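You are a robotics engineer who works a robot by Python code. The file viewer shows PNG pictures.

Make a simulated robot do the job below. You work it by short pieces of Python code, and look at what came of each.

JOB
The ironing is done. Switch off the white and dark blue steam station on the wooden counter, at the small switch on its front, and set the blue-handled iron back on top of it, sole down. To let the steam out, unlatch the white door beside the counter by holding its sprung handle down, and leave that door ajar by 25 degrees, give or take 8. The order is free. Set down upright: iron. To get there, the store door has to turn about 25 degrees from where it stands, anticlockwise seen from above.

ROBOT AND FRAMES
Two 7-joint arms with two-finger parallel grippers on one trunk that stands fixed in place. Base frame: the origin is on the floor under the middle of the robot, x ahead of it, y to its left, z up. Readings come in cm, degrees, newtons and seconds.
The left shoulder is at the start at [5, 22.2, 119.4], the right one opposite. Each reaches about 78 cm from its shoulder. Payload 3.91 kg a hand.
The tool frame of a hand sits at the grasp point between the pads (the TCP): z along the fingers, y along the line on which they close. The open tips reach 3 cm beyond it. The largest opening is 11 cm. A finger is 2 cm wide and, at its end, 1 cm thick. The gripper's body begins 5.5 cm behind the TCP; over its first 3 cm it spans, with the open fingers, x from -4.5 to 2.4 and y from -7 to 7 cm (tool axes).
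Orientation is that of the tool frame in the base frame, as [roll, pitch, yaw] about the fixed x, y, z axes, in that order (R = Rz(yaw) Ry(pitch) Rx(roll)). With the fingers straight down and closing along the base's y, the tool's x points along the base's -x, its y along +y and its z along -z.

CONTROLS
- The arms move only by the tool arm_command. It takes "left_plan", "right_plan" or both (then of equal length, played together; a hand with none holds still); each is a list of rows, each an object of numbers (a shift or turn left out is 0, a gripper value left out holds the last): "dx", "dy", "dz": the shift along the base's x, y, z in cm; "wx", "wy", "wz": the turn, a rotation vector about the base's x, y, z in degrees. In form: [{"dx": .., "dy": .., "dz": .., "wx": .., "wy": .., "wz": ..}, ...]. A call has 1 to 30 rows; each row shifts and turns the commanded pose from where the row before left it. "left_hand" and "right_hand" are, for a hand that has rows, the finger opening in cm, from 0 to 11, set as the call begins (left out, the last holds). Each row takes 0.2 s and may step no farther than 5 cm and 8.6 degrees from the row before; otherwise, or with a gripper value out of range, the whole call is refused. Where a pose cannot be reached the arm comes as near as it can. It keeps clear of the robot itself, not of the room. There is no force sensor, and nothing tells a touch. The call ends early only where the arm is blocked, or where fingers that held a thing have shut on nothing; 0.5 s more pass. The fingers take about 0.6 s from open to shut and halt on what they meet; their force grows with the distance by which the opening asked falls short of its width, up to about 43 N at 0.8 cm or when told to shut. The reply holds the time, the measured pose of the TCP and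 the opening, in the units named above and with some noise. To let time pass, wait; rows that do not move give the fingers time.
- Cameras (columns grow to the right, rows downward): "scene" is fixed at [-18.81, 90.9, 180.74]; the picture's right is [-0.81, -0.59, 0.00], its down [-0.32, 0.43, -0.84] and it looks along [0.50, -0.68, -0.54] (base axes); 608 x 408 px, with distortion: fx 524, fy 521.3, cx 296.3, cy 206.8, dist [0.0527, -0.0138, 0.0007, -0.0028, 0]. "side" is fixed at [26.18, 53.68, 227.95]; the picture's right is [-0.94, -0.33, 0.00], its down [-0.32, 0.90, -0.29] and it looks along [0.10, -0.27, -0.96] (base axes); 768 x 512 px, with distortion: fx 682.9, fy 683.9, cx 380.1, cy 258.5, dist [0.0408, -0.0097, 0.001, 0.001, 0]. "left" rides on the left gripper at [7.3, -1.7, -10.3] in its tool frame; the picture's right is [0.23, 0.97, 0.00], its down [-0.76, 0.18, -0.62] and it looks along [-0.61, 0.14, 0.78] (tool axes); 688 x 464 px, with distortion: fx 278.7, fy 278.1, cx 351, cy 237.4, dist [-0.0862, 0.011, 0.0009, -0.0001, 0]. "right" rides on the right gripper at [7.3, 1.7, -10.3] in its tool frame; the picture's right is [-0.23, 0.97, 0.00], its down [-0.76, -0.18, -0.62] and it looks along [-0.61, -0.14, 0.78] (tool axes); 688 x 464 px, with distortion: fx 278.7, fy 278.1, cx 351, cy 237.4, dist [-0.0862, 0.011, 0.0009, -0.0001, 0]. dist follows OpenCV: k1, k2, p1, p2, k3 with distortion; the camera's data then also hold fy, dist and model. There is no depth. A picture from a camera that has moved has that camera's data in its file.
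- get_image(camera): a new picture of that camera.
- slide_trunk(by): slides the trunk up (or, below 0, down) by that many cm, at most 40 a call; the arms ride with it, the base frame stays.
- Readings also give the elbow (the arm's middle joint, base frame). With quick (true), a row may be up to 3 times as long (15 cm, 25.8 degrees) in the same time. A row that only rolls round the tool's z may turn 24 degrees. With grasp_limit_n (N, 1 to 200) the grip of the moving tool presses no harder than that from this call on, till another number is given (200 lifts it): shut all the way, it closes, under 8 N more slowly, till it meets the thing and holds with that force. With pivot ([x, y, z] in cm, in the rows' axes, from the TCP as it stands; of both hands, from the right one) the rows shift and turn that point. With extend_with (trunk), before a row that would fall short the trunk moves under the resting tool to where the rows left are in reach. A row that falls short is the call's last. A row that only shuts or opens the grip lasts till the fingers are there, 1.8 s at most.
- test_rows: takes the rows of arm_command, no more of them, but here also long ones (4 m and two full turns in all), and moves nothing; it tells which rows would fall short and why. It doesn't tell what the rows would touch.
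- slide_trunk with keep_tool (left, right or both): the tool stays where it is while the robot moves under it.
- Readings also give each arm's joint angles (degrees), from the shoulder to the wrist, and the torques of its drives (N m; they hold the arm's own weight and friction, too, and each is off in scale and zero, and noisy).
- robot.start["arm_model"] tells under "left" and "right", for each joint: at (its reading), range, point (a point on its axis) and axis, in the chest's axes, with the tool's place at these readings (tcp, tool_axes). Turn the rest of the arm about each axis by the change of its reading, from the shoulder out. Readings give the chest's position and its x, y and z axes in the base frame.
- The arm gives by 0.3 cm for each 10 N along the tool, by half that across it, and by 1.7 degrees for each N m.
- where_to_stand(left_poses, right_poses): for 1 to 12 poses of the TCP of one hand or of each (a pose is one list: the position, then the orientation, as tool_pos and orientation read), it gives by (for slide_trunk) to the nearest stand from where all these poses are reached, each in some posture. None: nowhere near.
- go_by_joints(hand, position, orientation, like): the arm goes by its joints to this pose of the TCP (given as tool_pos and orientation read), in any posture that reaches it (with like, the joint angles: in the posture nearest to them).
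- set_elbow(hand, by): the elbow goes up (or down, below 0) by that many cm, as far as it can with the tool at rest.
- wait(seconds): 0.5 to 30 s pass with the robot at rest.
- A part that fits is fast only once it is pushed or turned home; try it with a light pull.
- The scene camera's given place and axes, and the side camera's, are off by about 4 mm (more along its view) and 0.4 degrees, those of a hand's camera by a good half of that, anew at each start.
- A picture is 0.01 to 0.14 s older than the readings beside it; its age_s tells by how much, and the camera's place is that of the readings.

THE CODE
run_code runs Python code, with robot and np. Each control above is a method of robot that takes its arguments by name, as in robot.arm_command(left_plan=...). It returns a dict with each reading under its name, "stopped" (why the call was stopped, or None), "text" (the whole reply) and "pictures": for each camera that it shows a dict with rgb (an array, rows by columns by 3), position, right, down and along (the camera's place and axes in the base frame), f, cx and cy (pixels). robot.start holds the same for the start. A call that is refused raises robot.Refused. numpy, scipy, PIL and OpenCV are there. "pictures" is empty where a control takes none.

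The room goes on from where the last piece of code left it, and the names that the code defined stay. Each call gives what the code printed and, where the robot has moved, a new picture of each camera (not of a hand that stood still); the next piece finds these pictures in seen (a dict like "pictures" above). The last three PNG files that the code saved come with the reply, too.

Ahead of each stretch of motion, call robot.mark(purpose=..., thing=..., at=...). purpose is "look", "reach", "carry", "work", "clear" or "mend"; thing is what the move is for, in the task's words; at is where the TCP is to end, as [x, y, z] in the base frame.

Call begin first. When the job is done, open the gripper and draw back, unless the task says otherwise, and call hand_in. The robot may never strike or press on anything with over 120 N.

Request:
begin()

```text
The code runs in /workdir/runs/start0.
clock: 0.0
left_tool_pos: [34.42, 21.19, 138.19]
left_orientation: [-180.0, 0.0, 180.0]
left_width: 10.99
left_joint angles: [160.7, 33.2, -120.7, 78.7, -37.2, 115.2, -138.6]
left_joint torques: [6.8, -2.83, 3.12, -3.45, 0.02, 0.03, -0.05]
left_elbow: [14.63, 37.09, 143.54]
right_tool_pos: [27.5, -4.86, 135.41]
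right_orientation: [179.9, 0.1, -180.0]
right_width: 10.98
right_joint angles: [147.5, 20.4, -90.2, 87.7, 145.2, -108.7, 77.1]
right_joint torques: [7.33, 1.35, 2.92, -3.87, 0.09, -0.02, 0.03]
right_elbow: [20.38, -30.95, 143.35]
trunk travel left (down, up): [-43.6, 4.6]
chest position: [0.03, -0.06, 119.47]
chest axes: [[1.0, 0.0, 0.0], [0.0, 1.0, 0.0], [0.0, 0.0, 1.0]]
at 0 s; pictures: scene, right, left, side
```

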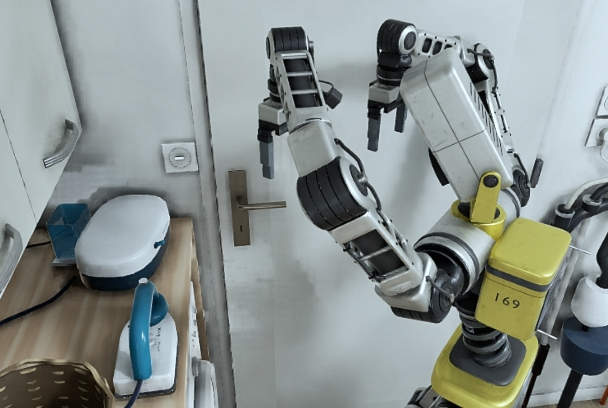

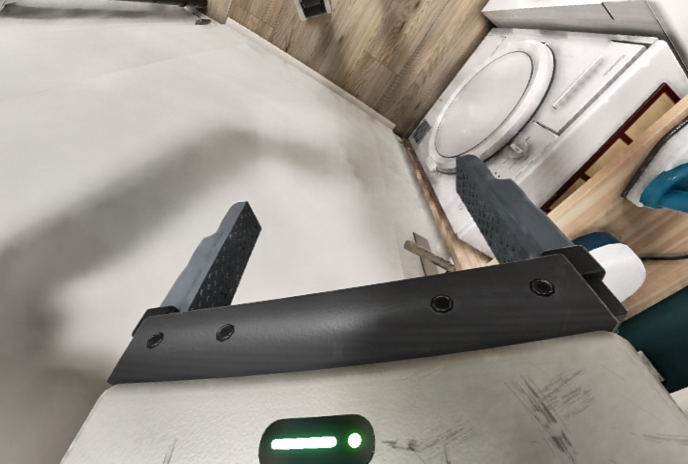

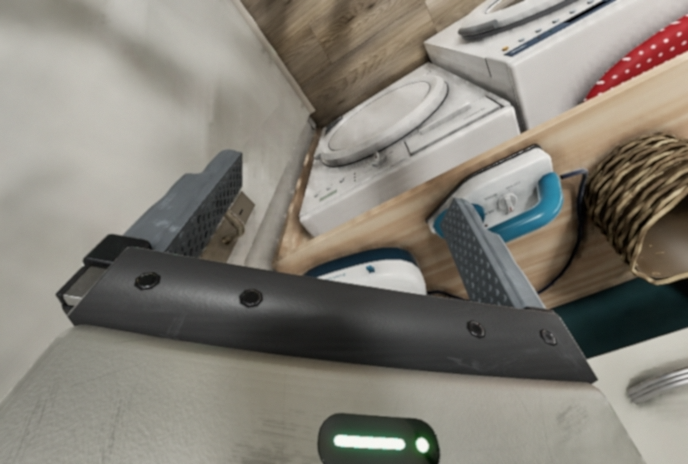

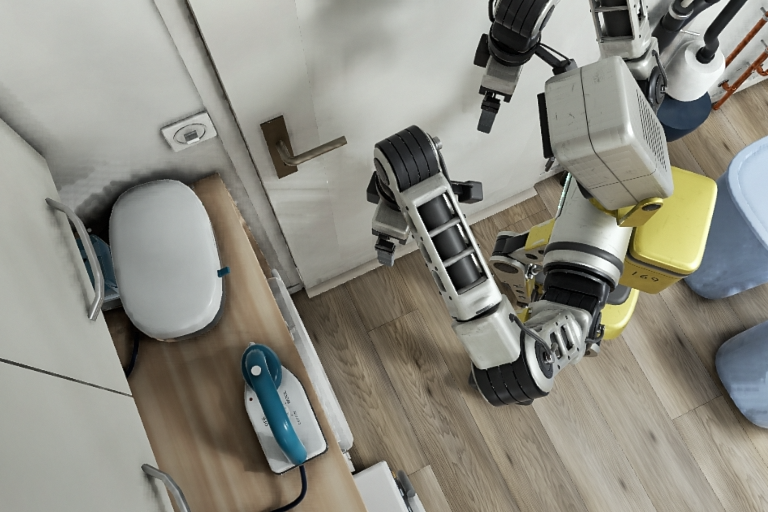

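```python
import cv2, json
from PIL import Image
S=robot.start
print(S.keys())
print(S['text'])
print(S['arm_model'])
P0=S['pictures']
for k,p in P0.items():
    print(k,{a:(b if a!='rgb' else b.shape) for a,b in p.items()})
def crop(p,box,s,name,grid=True):
    x0,y0,x1,y1=box
    im=p['rgb'][y0:y1,x0:x1]
    im=cv2.resize(im,None,fx=s,fy=s,interpolation=cv2.INTER_CUBIC).copy()
    if grid:
        st=10 if s>=6 else 20
        for x in range((x0//st+1)*st,x1,st):
            X=int((x-x0+.5)*s); cv2.line(im,(X,0),(X,8),(255,255,0),1); cv2.putText(im,str(x),(X-12,20),0,0.38,(255,0,0),1)
        for y in range((y0//st+1)*st,y1,st):
            Y=int((y-y0+.5)*s); cv2.line(im,(0,Y),(8,Y),(255,255,0),1); cv2.putText(im,str(y),(10,Y+4),0,0.38,(255,0,0),1)
    Image.fromarray(im).save(name)
crop(P0['scene'],(20,150,300,408),4,'a.png')
crop(P0['side'],(60,90,380,512),3,'b.png')
crop(P0['left'],(200,100,620,330),3,'c.png')
```

```text
dict_keys(['stopped', 'text', 'clock', 'left_tool_pos', 'left_orientation', 'left_width', 'left_joint angles', 'left_joint torques', 'left_elbow', 'right_tool_pos', 'right_orientation', 'right_width', 'right_joint angles', 'right_joint torques', 'right_elbow', 'trunk travel left (down, up)', 'chest position', 'chest axes', 'pictures', 'arm_model'])
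clock: 0.0
left_tool_pos: [34.42, 21.19, 138.19]
left_orientation: [-180.0, 0.0, 180.0]
left_width: 10.99
left_joint angles: [160.7, 33.2, -120.7, 78.7, -37.2, 115.2, -138.6]
left_joint torques: [6.8, -2.83, 3.12, -3.45, 0.02, 0.03, -0.05]
left_elbow: [14.63, 37.09, 143.54]
right_tool_pos: [27.5, -4.86, 135.41]
right_orientation: [179.9, 0.1, -180.0]
right_width: 10.98
right_joint angles: [147.5, 20.4, -90.2, 87.7, 145.2, -108.7, 77.1]
right_joint torques: [7.33, 1.35, 2.92, -3.87, 0.09, -0.02, 0.03]
right_elbow: [20.38, -30.95, 143.35]
trunk travel left (down, up): [-43.6, 4.6]
chest position: [0.03, -0.06, 119.47]
chest axes: [[1.0, 0.0, 0.0], [0.0, 1.0, 0.0], [0.0, 0.0, 1.0]]
{'left': {'at': [160.75, 33.15, -120.72, 78.67, -37.21, 115.16, -138.62], 'range': [[-66.0, 170.0], [-23.0, 147.0], [-147.0, 147.0], [2.0, 144.0], [-164.0, 164.0], [-115.0, 115.0], [-172.0, 172.0]], 'point': [[5.0, 15.78, 0.0], [5.0, 22.22, 0.0], [7.46, 27.11, 7.06], [14.49, 37.06, 24.07], [21.04, 32.9, 29.44], [34.34, 21.18, 37.76], [34.34, 21.18, 32.26]], 'axis': [[0.0, -1.0, 0.0], [-0.9441, 0.0, 0.3297], [-0.2761, -0.5468, -0.7904], [0.7195, 0.4276, -0.5472], [-0.679, 0.5983, -0.4253], [0.6611, 0.7503, 0.0001], [-0.0002, 0.0, 1.0]], 'slides': [False, False, False, False, False, False, False], 'tcp': [34.34, 21.18, 18.76], 'tool_axes': [[-1.0, 0.0001, -0.0002], [0.0001, 1.0, 0.0], [0.0002, 0.0, -1.0]]}, 'right': {'at': [147.48, 20.45, -90.23, 87.75, 145.23, -108.74, 77.08], 'range': [[-66.0, 170.0], [-23.0, 147.0], [-147.0, 147.0], [2.0, 144.0], [-164.0, 164.0], [-115.0, 115.0], [-172.0, 172.0]], 'point': [[5.0, -15.78, 0.0], [5.0, -22.22, 0.0], [9.5, -25.34, 7.05], [20.37, -30.75, 24.1], [23.31, -23.02, 28.63], [27.44, -4.95, 34.96], [27.45, -4.94, 29.46]], 'axis': [[0.0, -1.0, 0.0], [0.8432,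 0.0, -0.5376], [0.5037, -0.3493, 0.7901], [-0.8424, 0.0038, 0.5388], [0.2109, 0.9225, 0.3232], [0.9748, -0.2232, 0.001], [0.0015, 0.0017, -1.0]], 'slides': [False, False, False, False, False, False, False], 'tcp': [27.46, -4.92, 15.96], 'tool_axes': [[-1.0, -0.0004, -0.0015], [-0.0004, 1.0, 0.0017], [0.0015, 0.0017, -1.0]]}}
scene {'position': array([-18.81,  90.9 , 180.74]), 'right': array([-0.8055, -0.5926,  0.    ]), 'down': array([-0.319 ,  0.4335, -0.8428]), 'along': array([ 0.4995, -0.6789, -0.5382]), 'f': 524.0, 'cx': 296.3, 'cy': 206.8, 'fy': 521.3, 'dist': array([ 0.0527, -0.0138,  0.0007, -0.0028,  0.    ]), 'model': 'radial', 'age_s': 0.022, 'rgb': (408, 608, 3)}
right {'position': array([ 20.08,  -3.21, 145.68]), 'right': array([0.2264, 0.974 , 0.0017]), 'down': array([ 0.7612, -0.178 ,  0.6236]), 'along': array([ 0.6078, -0.14  , -0.7817]), 'f': 278.7, 'cx': 351.0, 'cy': 237.4, 'fy': 278.1, 'dist': array([-0.0862,  0.011 ,  0.0009, -0.0001,  0.    ]), 'model': 'radial', 'age_s': 0.051, 'rgb': (464, 688, 3)}
left {'position': array([ 26.93,  19.46, 148.56]), 'right': array([-2.270e-01,  9.739e-01, -4.000e-04]), 'down': array([0.7601, 0.1774, 0.6251]), 'along': array([ 0.6089,  0.1415, -0.7806]), 'f': 278.7, 'cx': 351.0, 'cy': 237.4, 'fy': 278.1, 'dist': array([-0.0862,  0.011 ,  0.0009, -0.0001,  0.    ]), 'model': 'radial', 'age_s': 0.047, 'rgb': (464, 688, 3)}
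side {'position': array([ 26.18,  53.68, 227.95]), 'right': array([-0.9431, -0.3324,  0.    ]), 'down': array([-0.3181,  0.9025, -0.2902]), 'along': array([ 0.0965, -0.2737, -0.957 ]), 'f': 682.9, 'cx': 380.1, 'cy': 258.5, 'fy': 683.9, 'dist': array([ 0.0408, -0.0097,  0.001 ,  0.001 ,  0.    ]), 'model': 'radial', 'age_s': 0.046, 'rgb': (512, 768, 3)}
at 0 s; pictures: a.png, b.png, c.png
```

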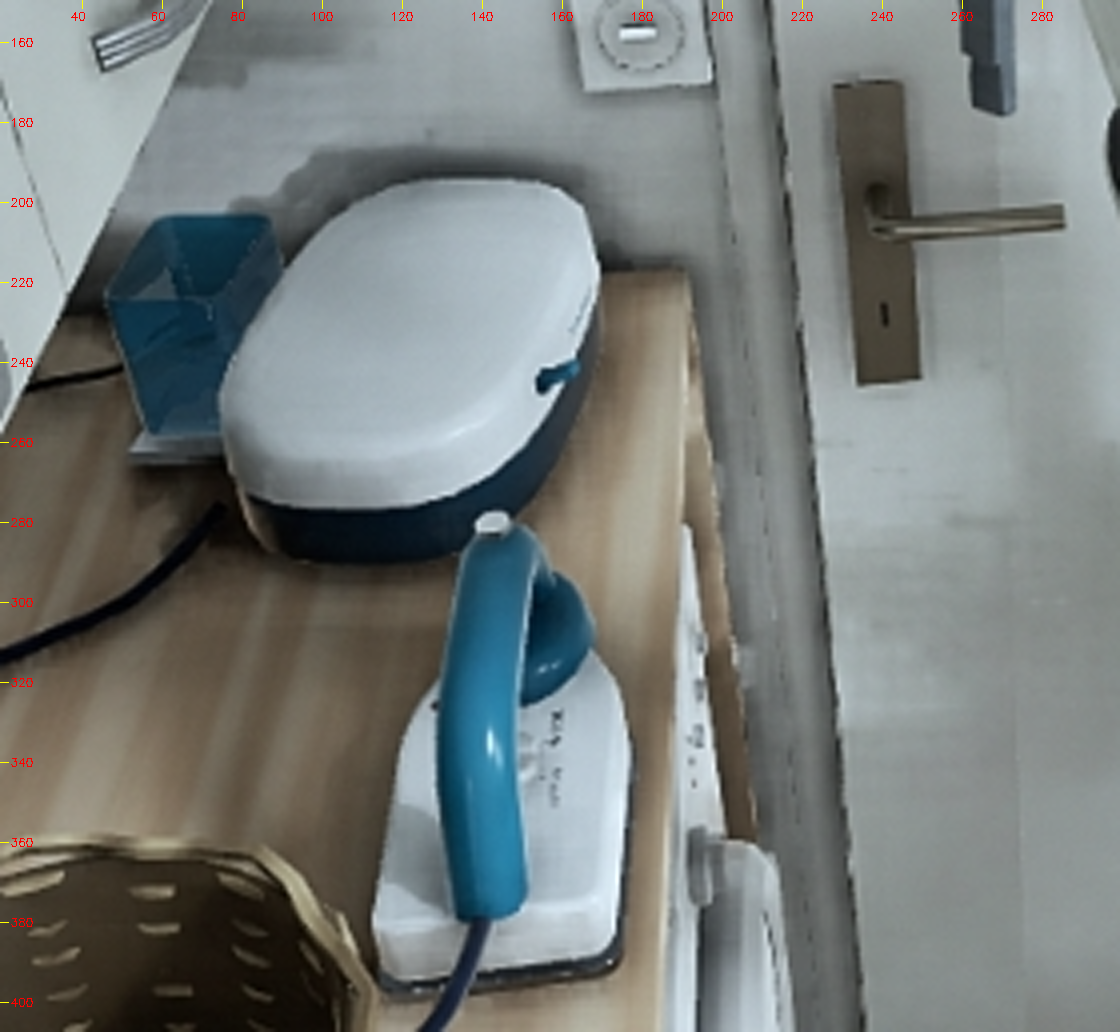

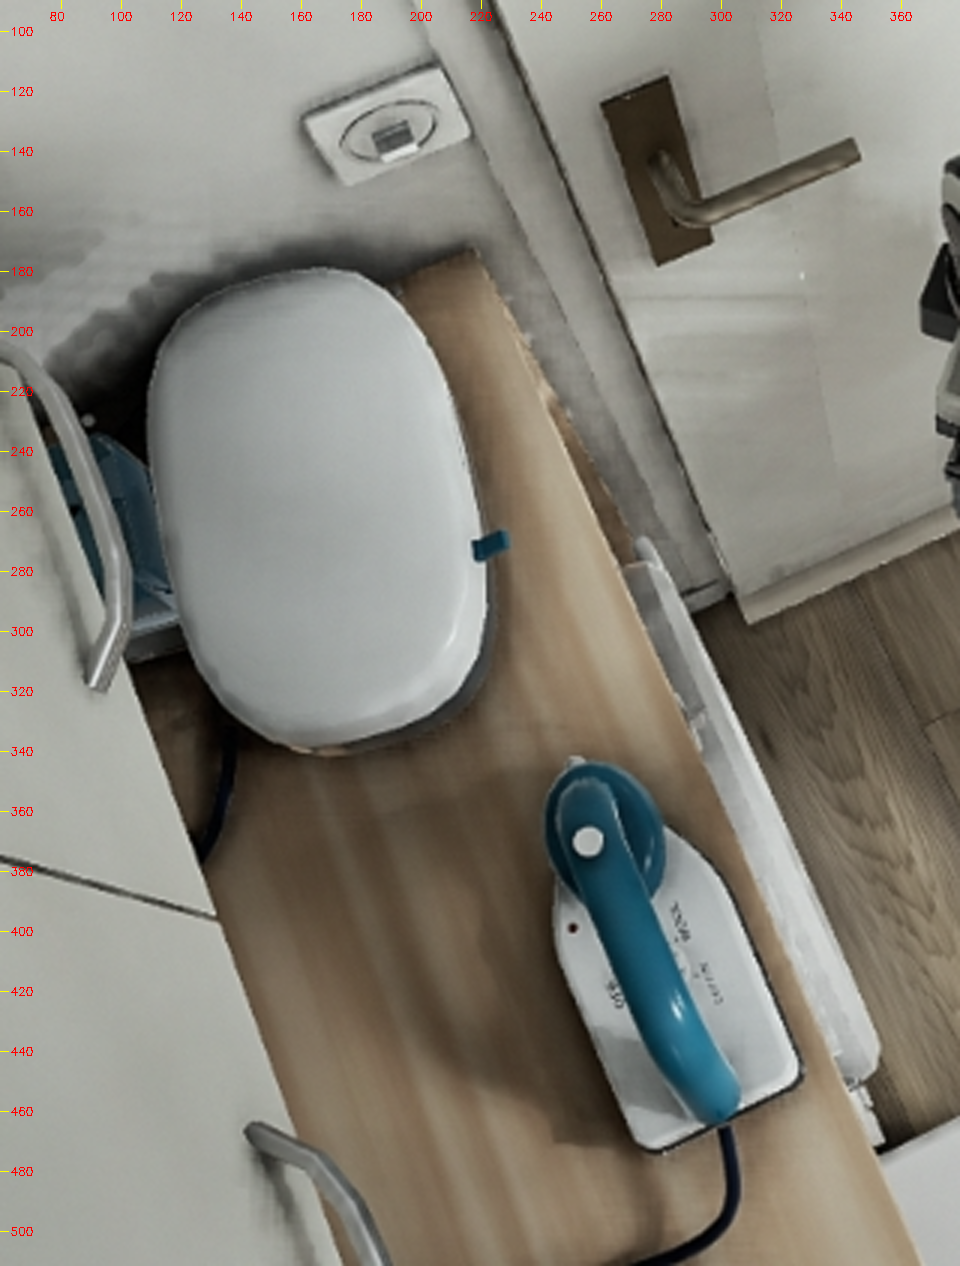

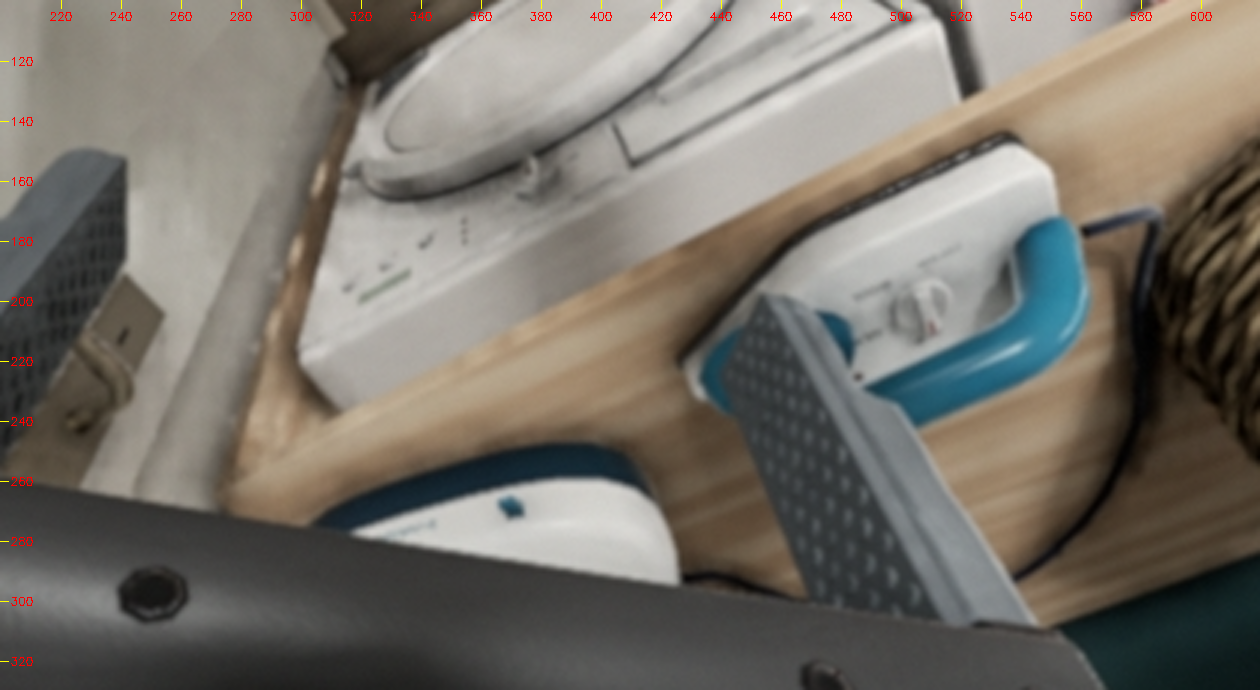

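```python
from scipy.spatial.transform import Rotation as Rot
np.set_printoptions(precision=2,suppress=True)
def Kof(p): return np.array([[p['f'],0,p['cx']],[0,p['fy'],p['cy']],[0,0,1.]])
def Rof(p): return np.array([p['right'],p['down'],p['along']]).T
def ray(p,uv):
    n=cv2.undistortPointsIter(np.array([[uv]],float),Kof(p),np.array(p['dist']),None,None,(3,100,1e-9))[0,0]
    d=Rof(p)@np.array([n[0],n[1],1]); return np.array(p['position']),d/np.linalg.norm(d)
def proj(p,X):
    X=np.atleast_2d(np.array(X,float)); c=(X-np.array(p['position']))@Rof(p)
    uv,_=cv2.projectPoints(c,np.zeros(3),np.zeros(3),Kof(p),np.array(p['dist'])); return uv.reshape(-1,2)
def tri(*obs):
    A=np.zeros((3,3));b=np.zeros(3);rs=[]
    for p,uv in obs:
        o,d=ray(p,uv);M=np.eye(3)-np.outer(d,d);A+=M;b+=M@o;rs.append((o,M))
    X=np.linalg.solve(A,b);return X,[round(float(np.linalg.norm(M@(X-o))),2) for o,M in rs]
def onz(p,uv,z):
    o,d=ray(p,uv);return o+d*(z-o[2])/d[2]
def onplane(p,uv,q,n):
    o,d=ray(p,uv);return o+d*((np.array(q)-o)@n)/(d@n)
def avg(cam,n=8):
    ps=[robot.get_image(camera=cam)['pictures'][cam] for i in range(n)]
    p=dict(ps[0]);p['rgb']=np.mean([q['rgb'].astype(float) for q in ps],0).round().astype(np.uint8)
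    for k in ['position','right','down','along']: p[k]=np.mean([q[k] for q in ps],0)
    return p
A0={c:avg(c,6) for c in ['scene','side','left','right']}
crop(A0['scene'],(130,160,300,290),7,'a.png')
crop(A0['side'],(190,100,370,300),6,'b.png')
crop(A0['right'],(380,90,688,330),4,'c.png')
```

```text
at 0 s; pictures: a.png, b.png, c.png
```

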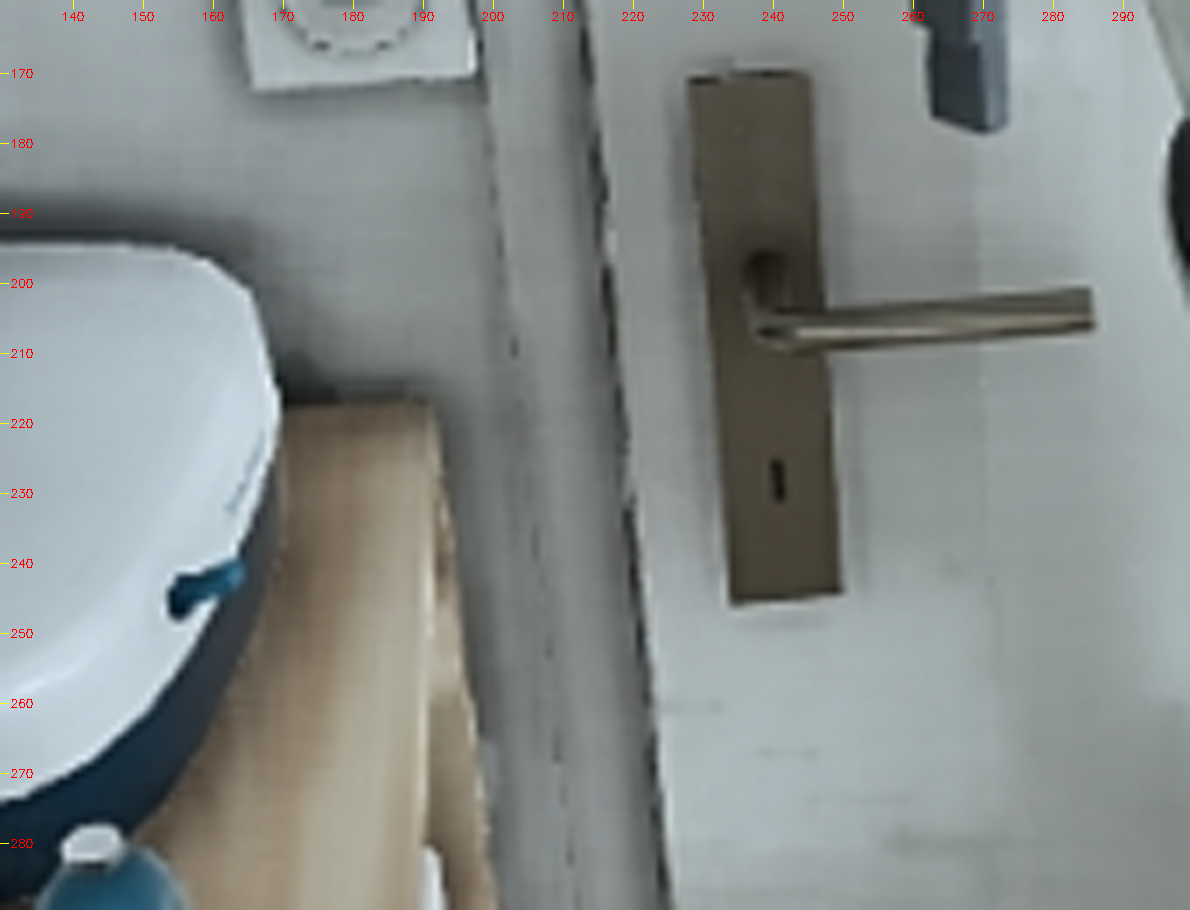

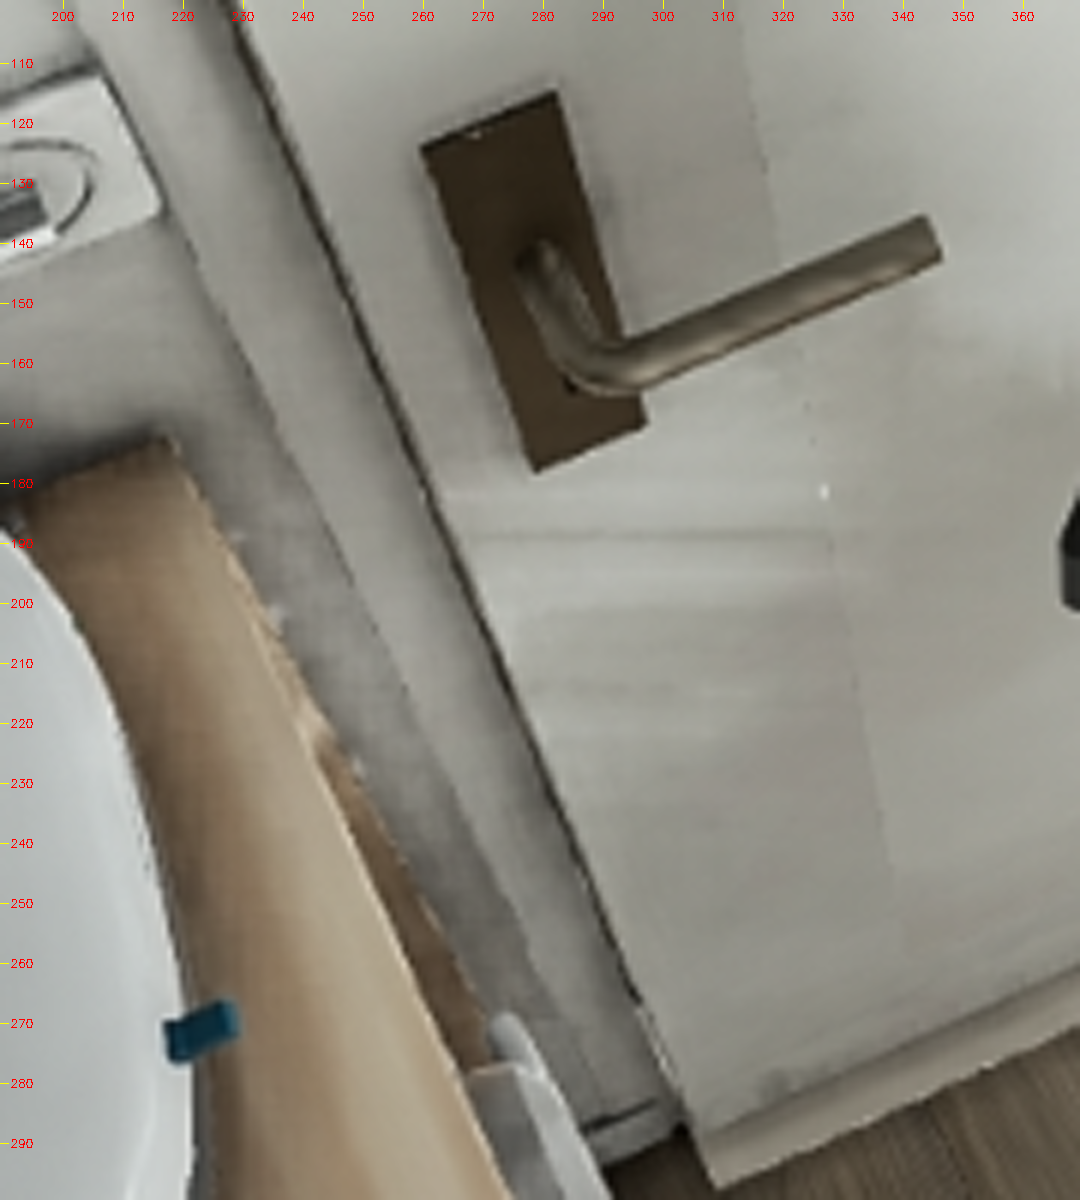

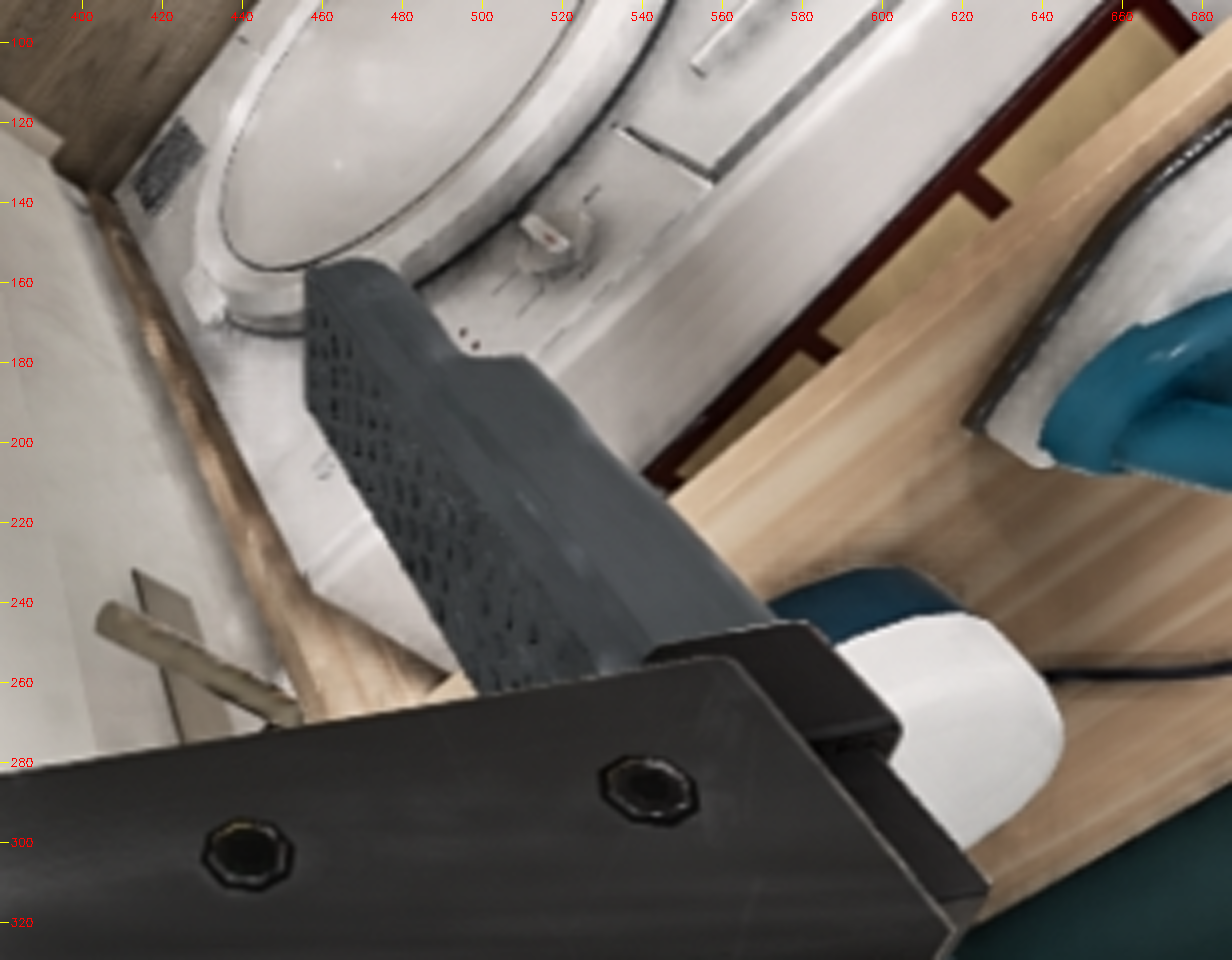

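```python
sc,sd,L0,R0=A0['scene'],A0['side'],A0['left'],A0['right']
pts={
'plateTL':[(sc,(228,170.5)),(sd,(259.6,124.3))],
'plateTR':[(sc,(245,170)),(sd,(282.3,115.3))],
'plateBL':[(sc,(234,246)),(sd,(278.7,178.3)),(L0,(254,204.5))],
'plateBR':[(sc,(249.8,244.3)),(sd,(297.5,170.2)),(L0,(242,191.3)),(R0,(413,231.8))],
'levertip':[(sc,(285.7,203.6)),(sd,(345,139)),(R0,(405.5,244))],
'leverroot':[(sc,(238.8,197.5)),(sd,(278.8,142.5))],
'leverbend':[(sc,(239.5,207)),(sd,(289,163))],
'swtip':[(sc,(163.5,241.5)),(sd,(227.8,269.3)),(L0,(370.5,269))],
'swroot':[(sc,(154.5,245.5)),(sd,(217.5,273.3))],
'countercorner':[(sc,(190.7,217)),(sd,(217.5,172.5))],
'ironbutton':[(sc,(142.5,279.7)),(sd,(255.5,370))],
'ironBR':[(sc,(174.5,391)),(sd,(327,449)),(L0,(535,144))],
'ironBL':[(sc,(116,398)),(sd,(277,474))],
'irontip':[(L0,(426,219.5)),(R0,(620.5,195))],
'cordroot':[(sc,(140,380)),(sd,(301.5,464)),(L0,(560,176.5))],
'doorBL':[(sd,(309,297.5)),(R0,(395,124.5)),(L0,(314.5,110.5))],
}
X={}
for k,o in pts.items():
    X[k],e=tri(*o);print(k,X[k],e)
crop(sc,(90,265,210,408),7,'a.png')
crop(sd,(220,330,350,490),7,'b.png')
crop(L0,(340,130,600,300),5,'c.png')
```

```text
plateTL [ 66.86   4.54 115.17] [0.05, 0.05]
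plateTR [ 63.73   1.38 114.96] [0.0, 0.0]
plateBL [67.01  4.49 90.65] [0.2, 0.13, 0.32]
plateBR [63.35  2.02 91.77] [0.55, 0.17, 0.24, 0.4]
levertip [ 52.66  -1.05 107.85] [0.48, 0.16, 0.4]
leverroot [ 64.78   3.4  107.07] [0.05, 0.05]
leverbend [ 61.35   6.86 107.13] [0.03, 0.03]
swtip [ 62.77  31.33 110.5 ] [0.67, 0.37, 0.56]
swroot [ 65.25  31.79 107.9 ] [0.06, 0.06]
countercorner [ 76.15  10.97 100.34] [0.02, 0.02]
ironbutton [ 50.5   46.15 114.95] [0.07, 0.07]
ironBR [ 35.55  54.06 102.28] [0.33, 0.5, 0.3]
ironBL [ 42.85  60.76 101.67] [0.05, 0.05]
irontip [ 54.88  41.43 102.71] [0.13, 0.13]
cordroot [ 38.43  58.02 107.27] [0.26, 0.56, 0.39]
doorBL [67.44  9.43 -2.73] [0.59, 0.36, 0.28]
at 0 s; pictures: a.png, b.png, c.png
```

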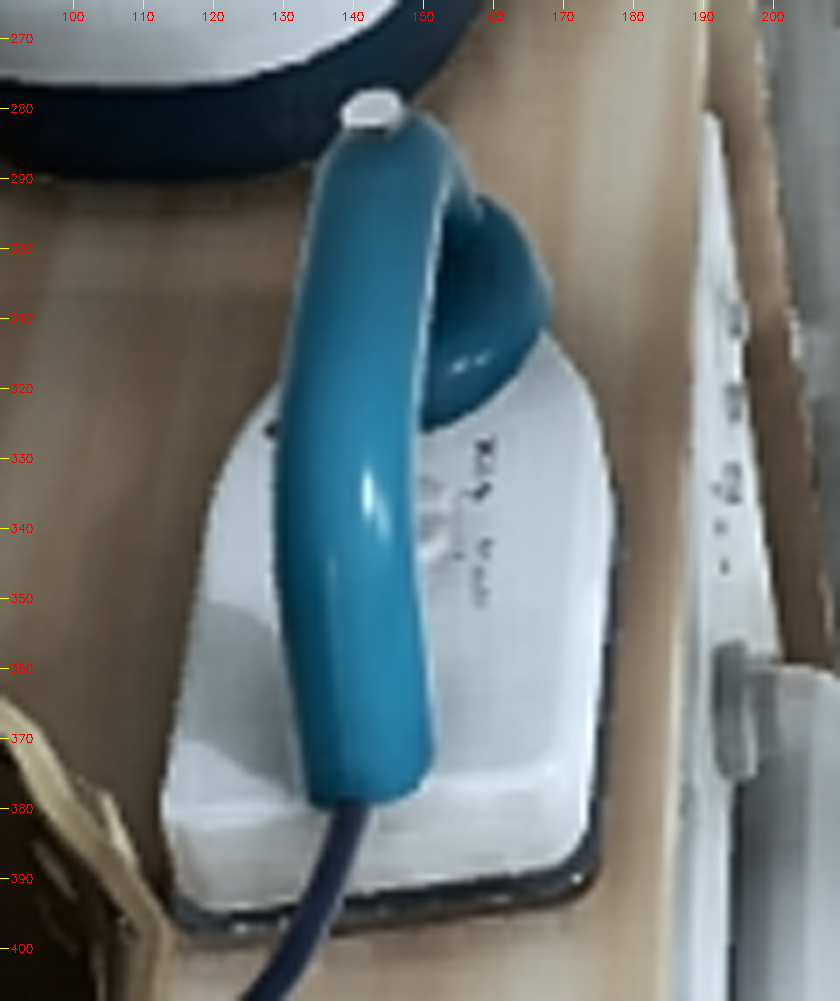

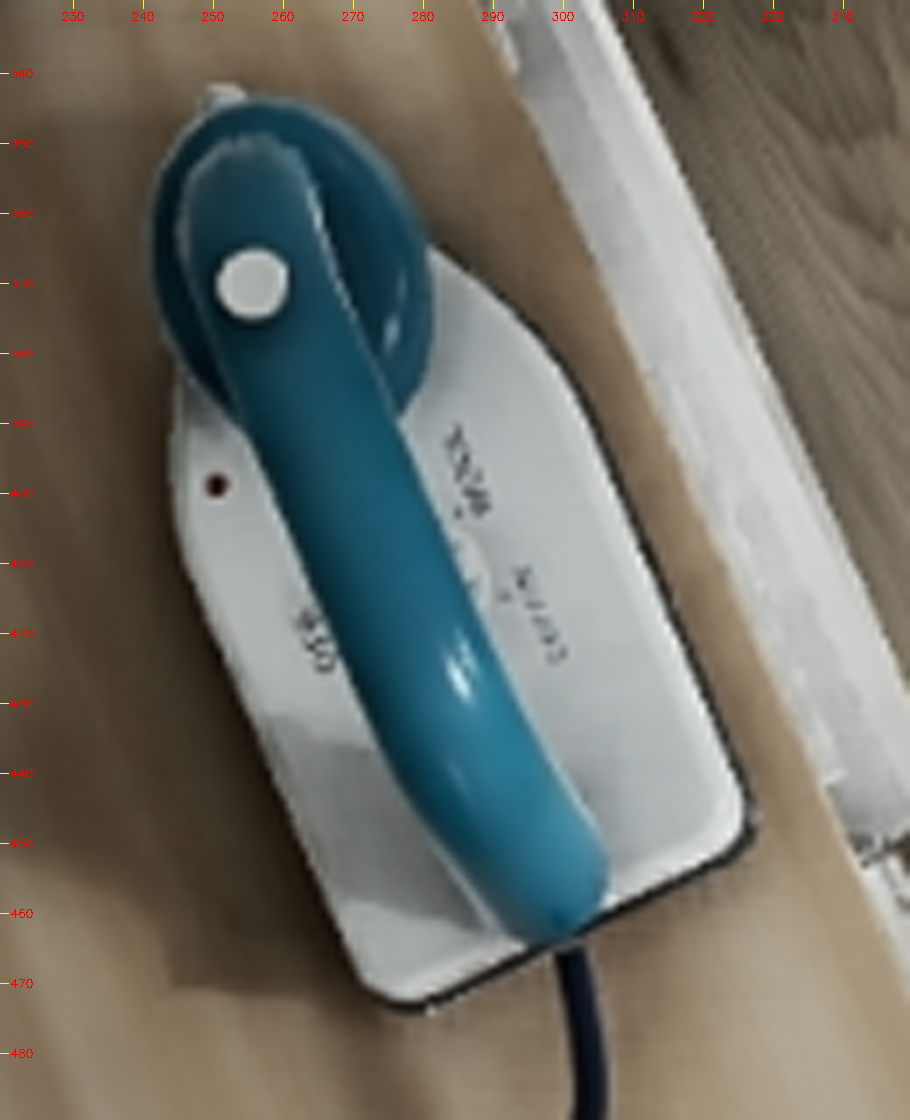

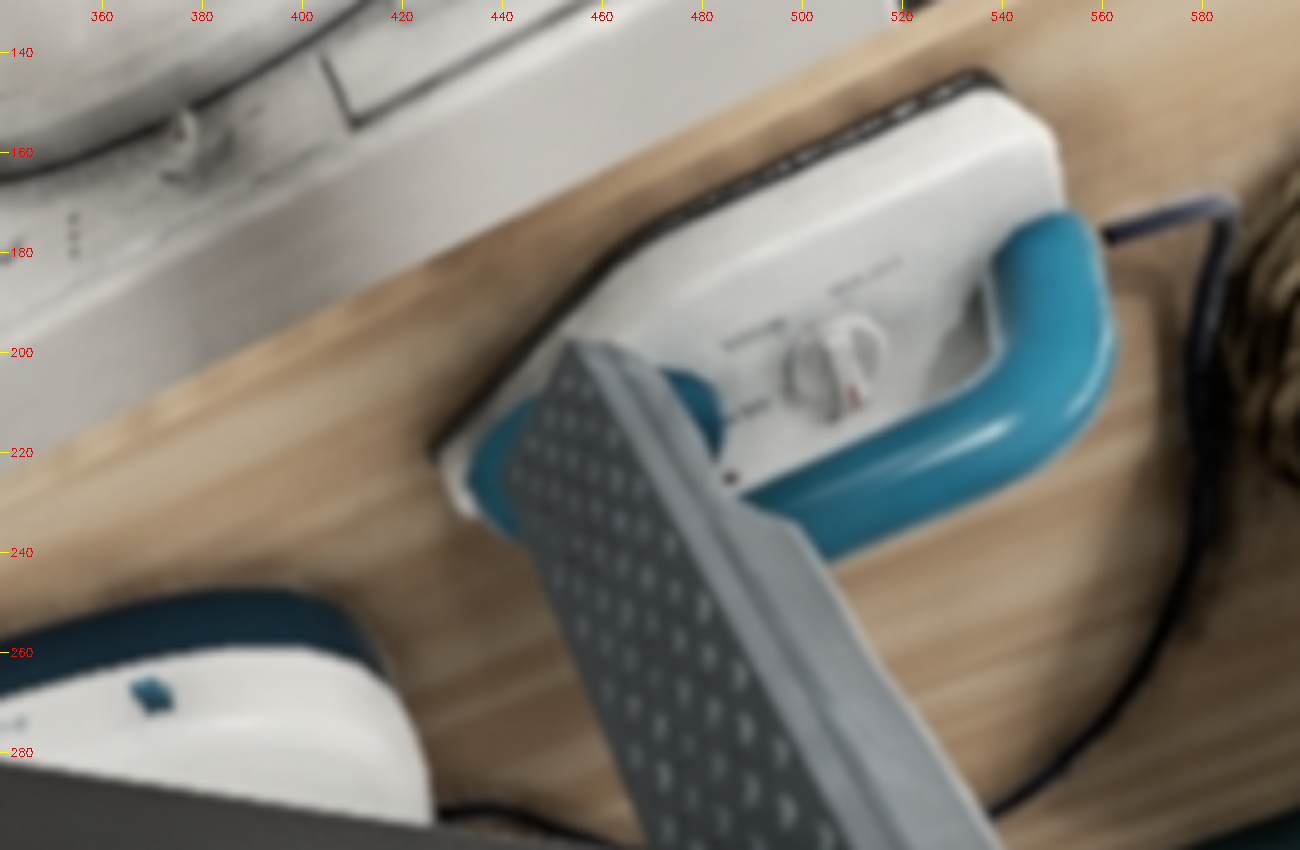

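```python
crop(sd,(420,0,768,330),4,'a.png')
crop(R0,(100,0,420,160),4,'b.png')
crop(sc,(380,0,608,408),3,'c.png')
```

```text
at 0 s; pictures: a.png, b.png, c.png
```

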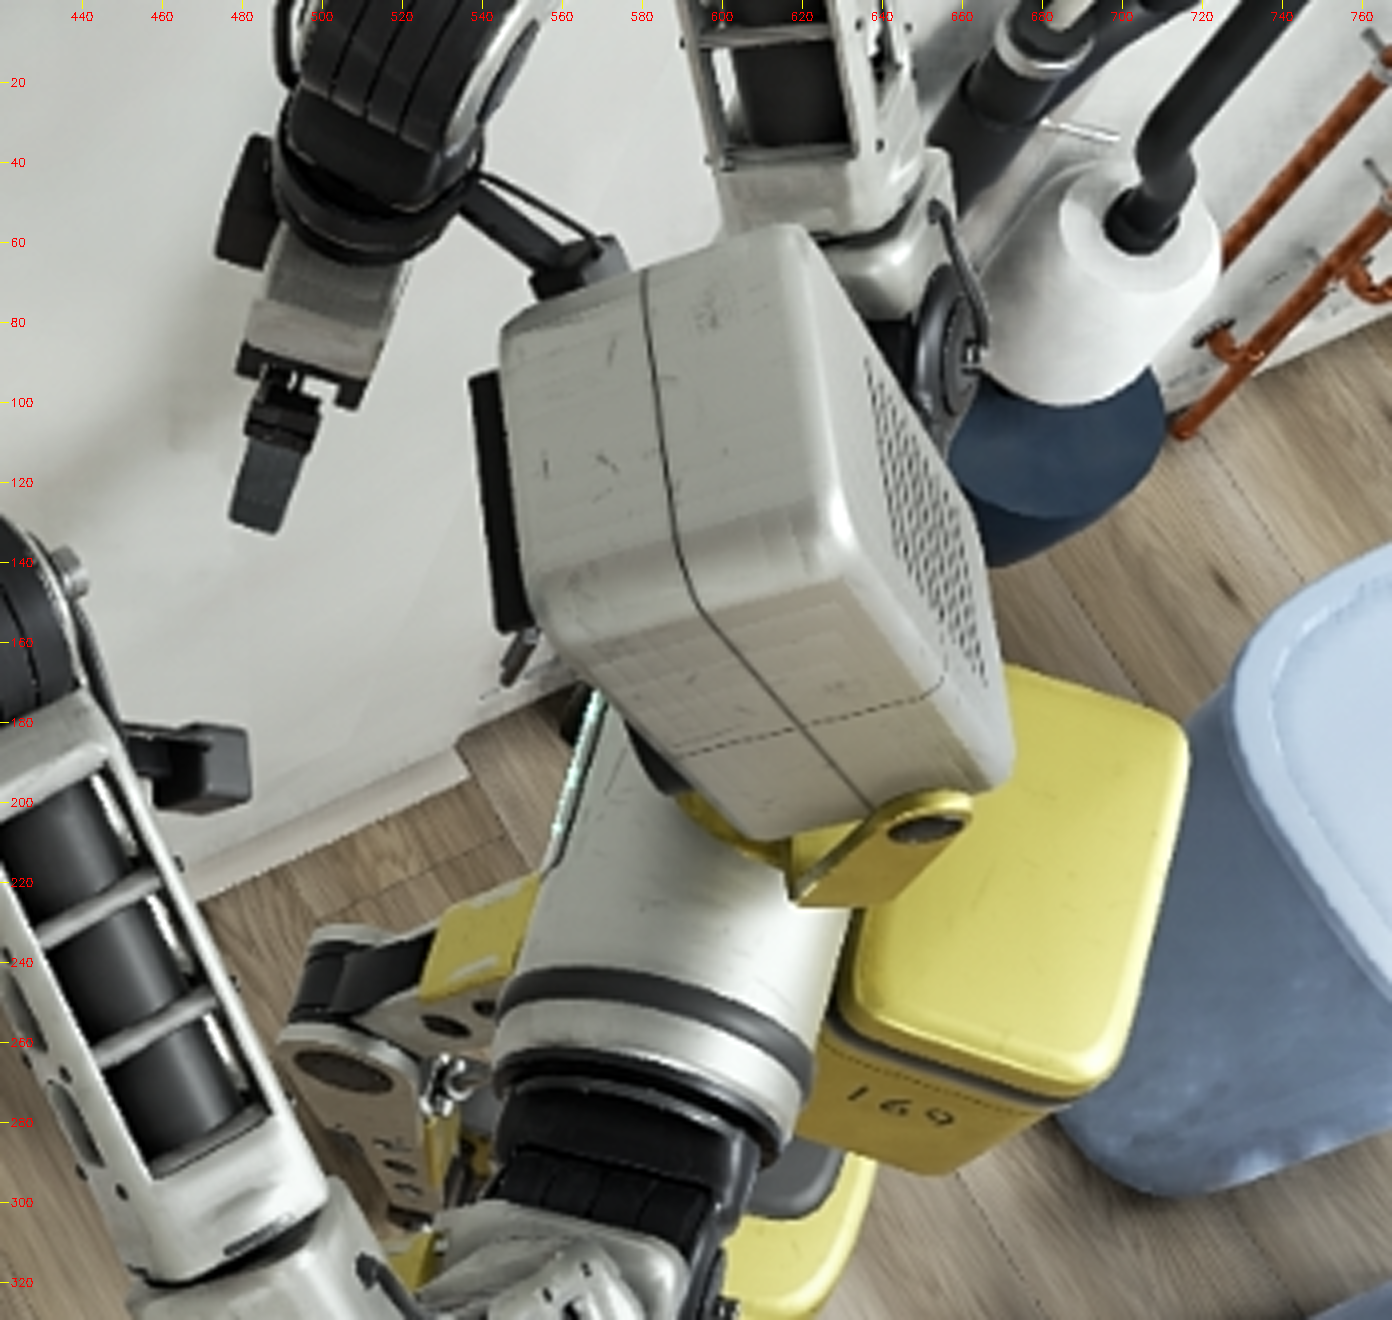

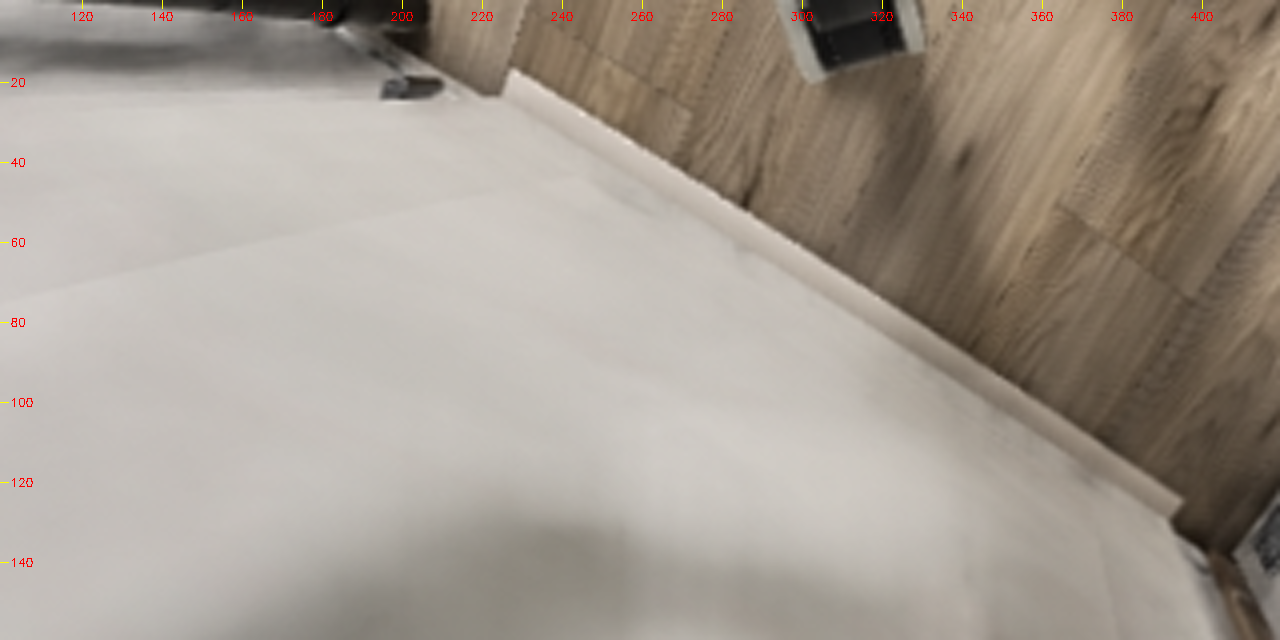

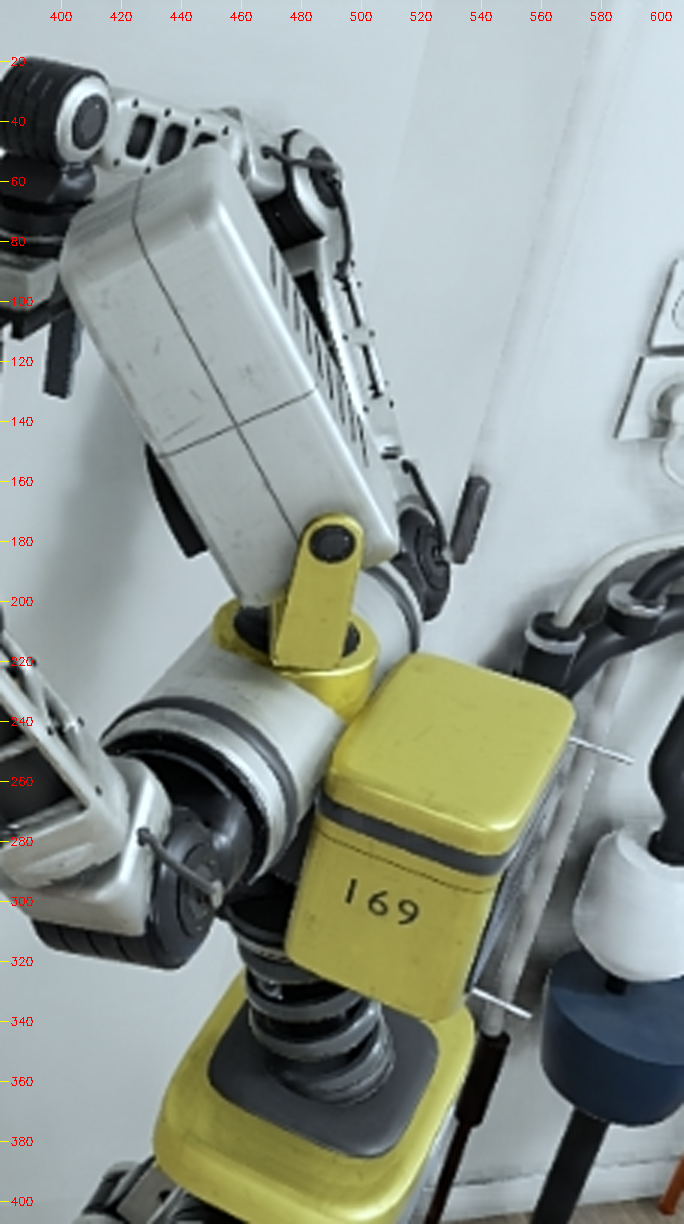

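```python
pts.update({
'doorBR':[(sd,(536.7,193.3)),(R0,(227.3,16.3))],
'doorBR2':[(sd,(532.8,186)),(R0,(225,23.3))],
'hingeLowBot':[(sd,(546,170)),(R0,(209.5,21))],
'hingeLowTop':[(sd,(551.5,158.5)),(R0,(197,21.3))],
})
for k in ['doorBR','doorBR2','hingeLowBot','hingeLowTop']:
    X[k],e=tri(*pts[k]);print(k,X[k],e)
print('knee',tri((sd,(488,260)),(R0,(330,13))),tri((sd,(497,234)),(R0,(303,20))))
for z in [0,1,2]:
    print([onz(p,uv,z) for p,uv in pts['doorBR']],[onz(p,uv,z) for p,uv in pts['doorBL']])
for z in [95,100,105,110]: print(onz(sc,(536.5,173),z))
# counter edge
print([onz(sd,uv,101) for uv in [(217.5,172.5),(267,279),(338,443),(366,511)]])
print([onz(sc,uv,101) for uv in [(191.5,220),(190.5,280),(185.5,405)]])
print([onz(L0,uv,101) for uv in [(313,237.5),(520,133)]])
print([onz(R0,uv,101) for uv in [(547,214),(685,97)]])
```

```text
doorBR [  3.78 -52.76   1.24] [0.74, 0.74]
doorBR2 [  5.91 -54.68   1.83] [0.72, 0.72]
hingeLowBot [  4.6  -55.72  14.51] [0.53, 0.53]
hingeLowTop [  3.95 -59.18  17.28] [0.88, 0.88]
knee (array([15.63, -8.19, 45.19]), [0.43, 0.43]) (array([ 15.44, -16.37,  45.17]), [0.45, 0.45])
[array([  4.39, -53.15,   0.  ]), array([  2.9 , -53.36,   0.  ])] [array([67.51,  9.74,  0.  ]), array([66.28,  9.42,  0.  ]), array([66.43,  9.57,  0.  ])]
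[array([  4.48, -52.68,   1.  ]), array([  3.02, -53.01,   1.  ])] [array([67.33,  9.93,  1.  ]), array([65.97,  9.33,  1.  ]), array([66.16,  9.64,  1.  ])]
[array([  4.58, -52.21,   2.  ]), array([  3.14, -52.67,   2.  ])] [array([67.15, 10.12,  2.  ]), array([65.65,  9.24,  2.  ]), array([65.9,  9.7,  2. ])]
[  8.35 -82.18  95.  ]
[  6.76 -72.08 100.  ]
[  5.18 -61.99 105.  ]
[  3.59 -51.9  110.  ]
[array([ 75.9,  11.2, 101. ]), array([ 58.13,  28.48, 101.  ]), array([ 34.65,  52.37, 101.  ]), array([ 26.09,  61.35, 101.  ])]
[array([ 74.11,  12.52, 101.  ]), array([ 56.15,  30.21, 101.  ]), array([ 32.26,  54.32, 101.  ])]
[array([ 65.95,  19.98, 101.  ]), array([ 34.58,  51.43, 101.  ])]
[array([ 57.88,  28.47, 101.  ]), array([ 38.55,  48.37, 101.  ])]
at 0 s; pictures: none, as the robot has not moved
```

```python
crop(sc,(0,60,190,408),3,'a.png')
crop(sd,(0,100,250,512),3,'b.png')
crop(L0,(480,100,688,464),3,'c.png')
```

```text
at 0 s; pictures: a.png, b.png, c.png
```

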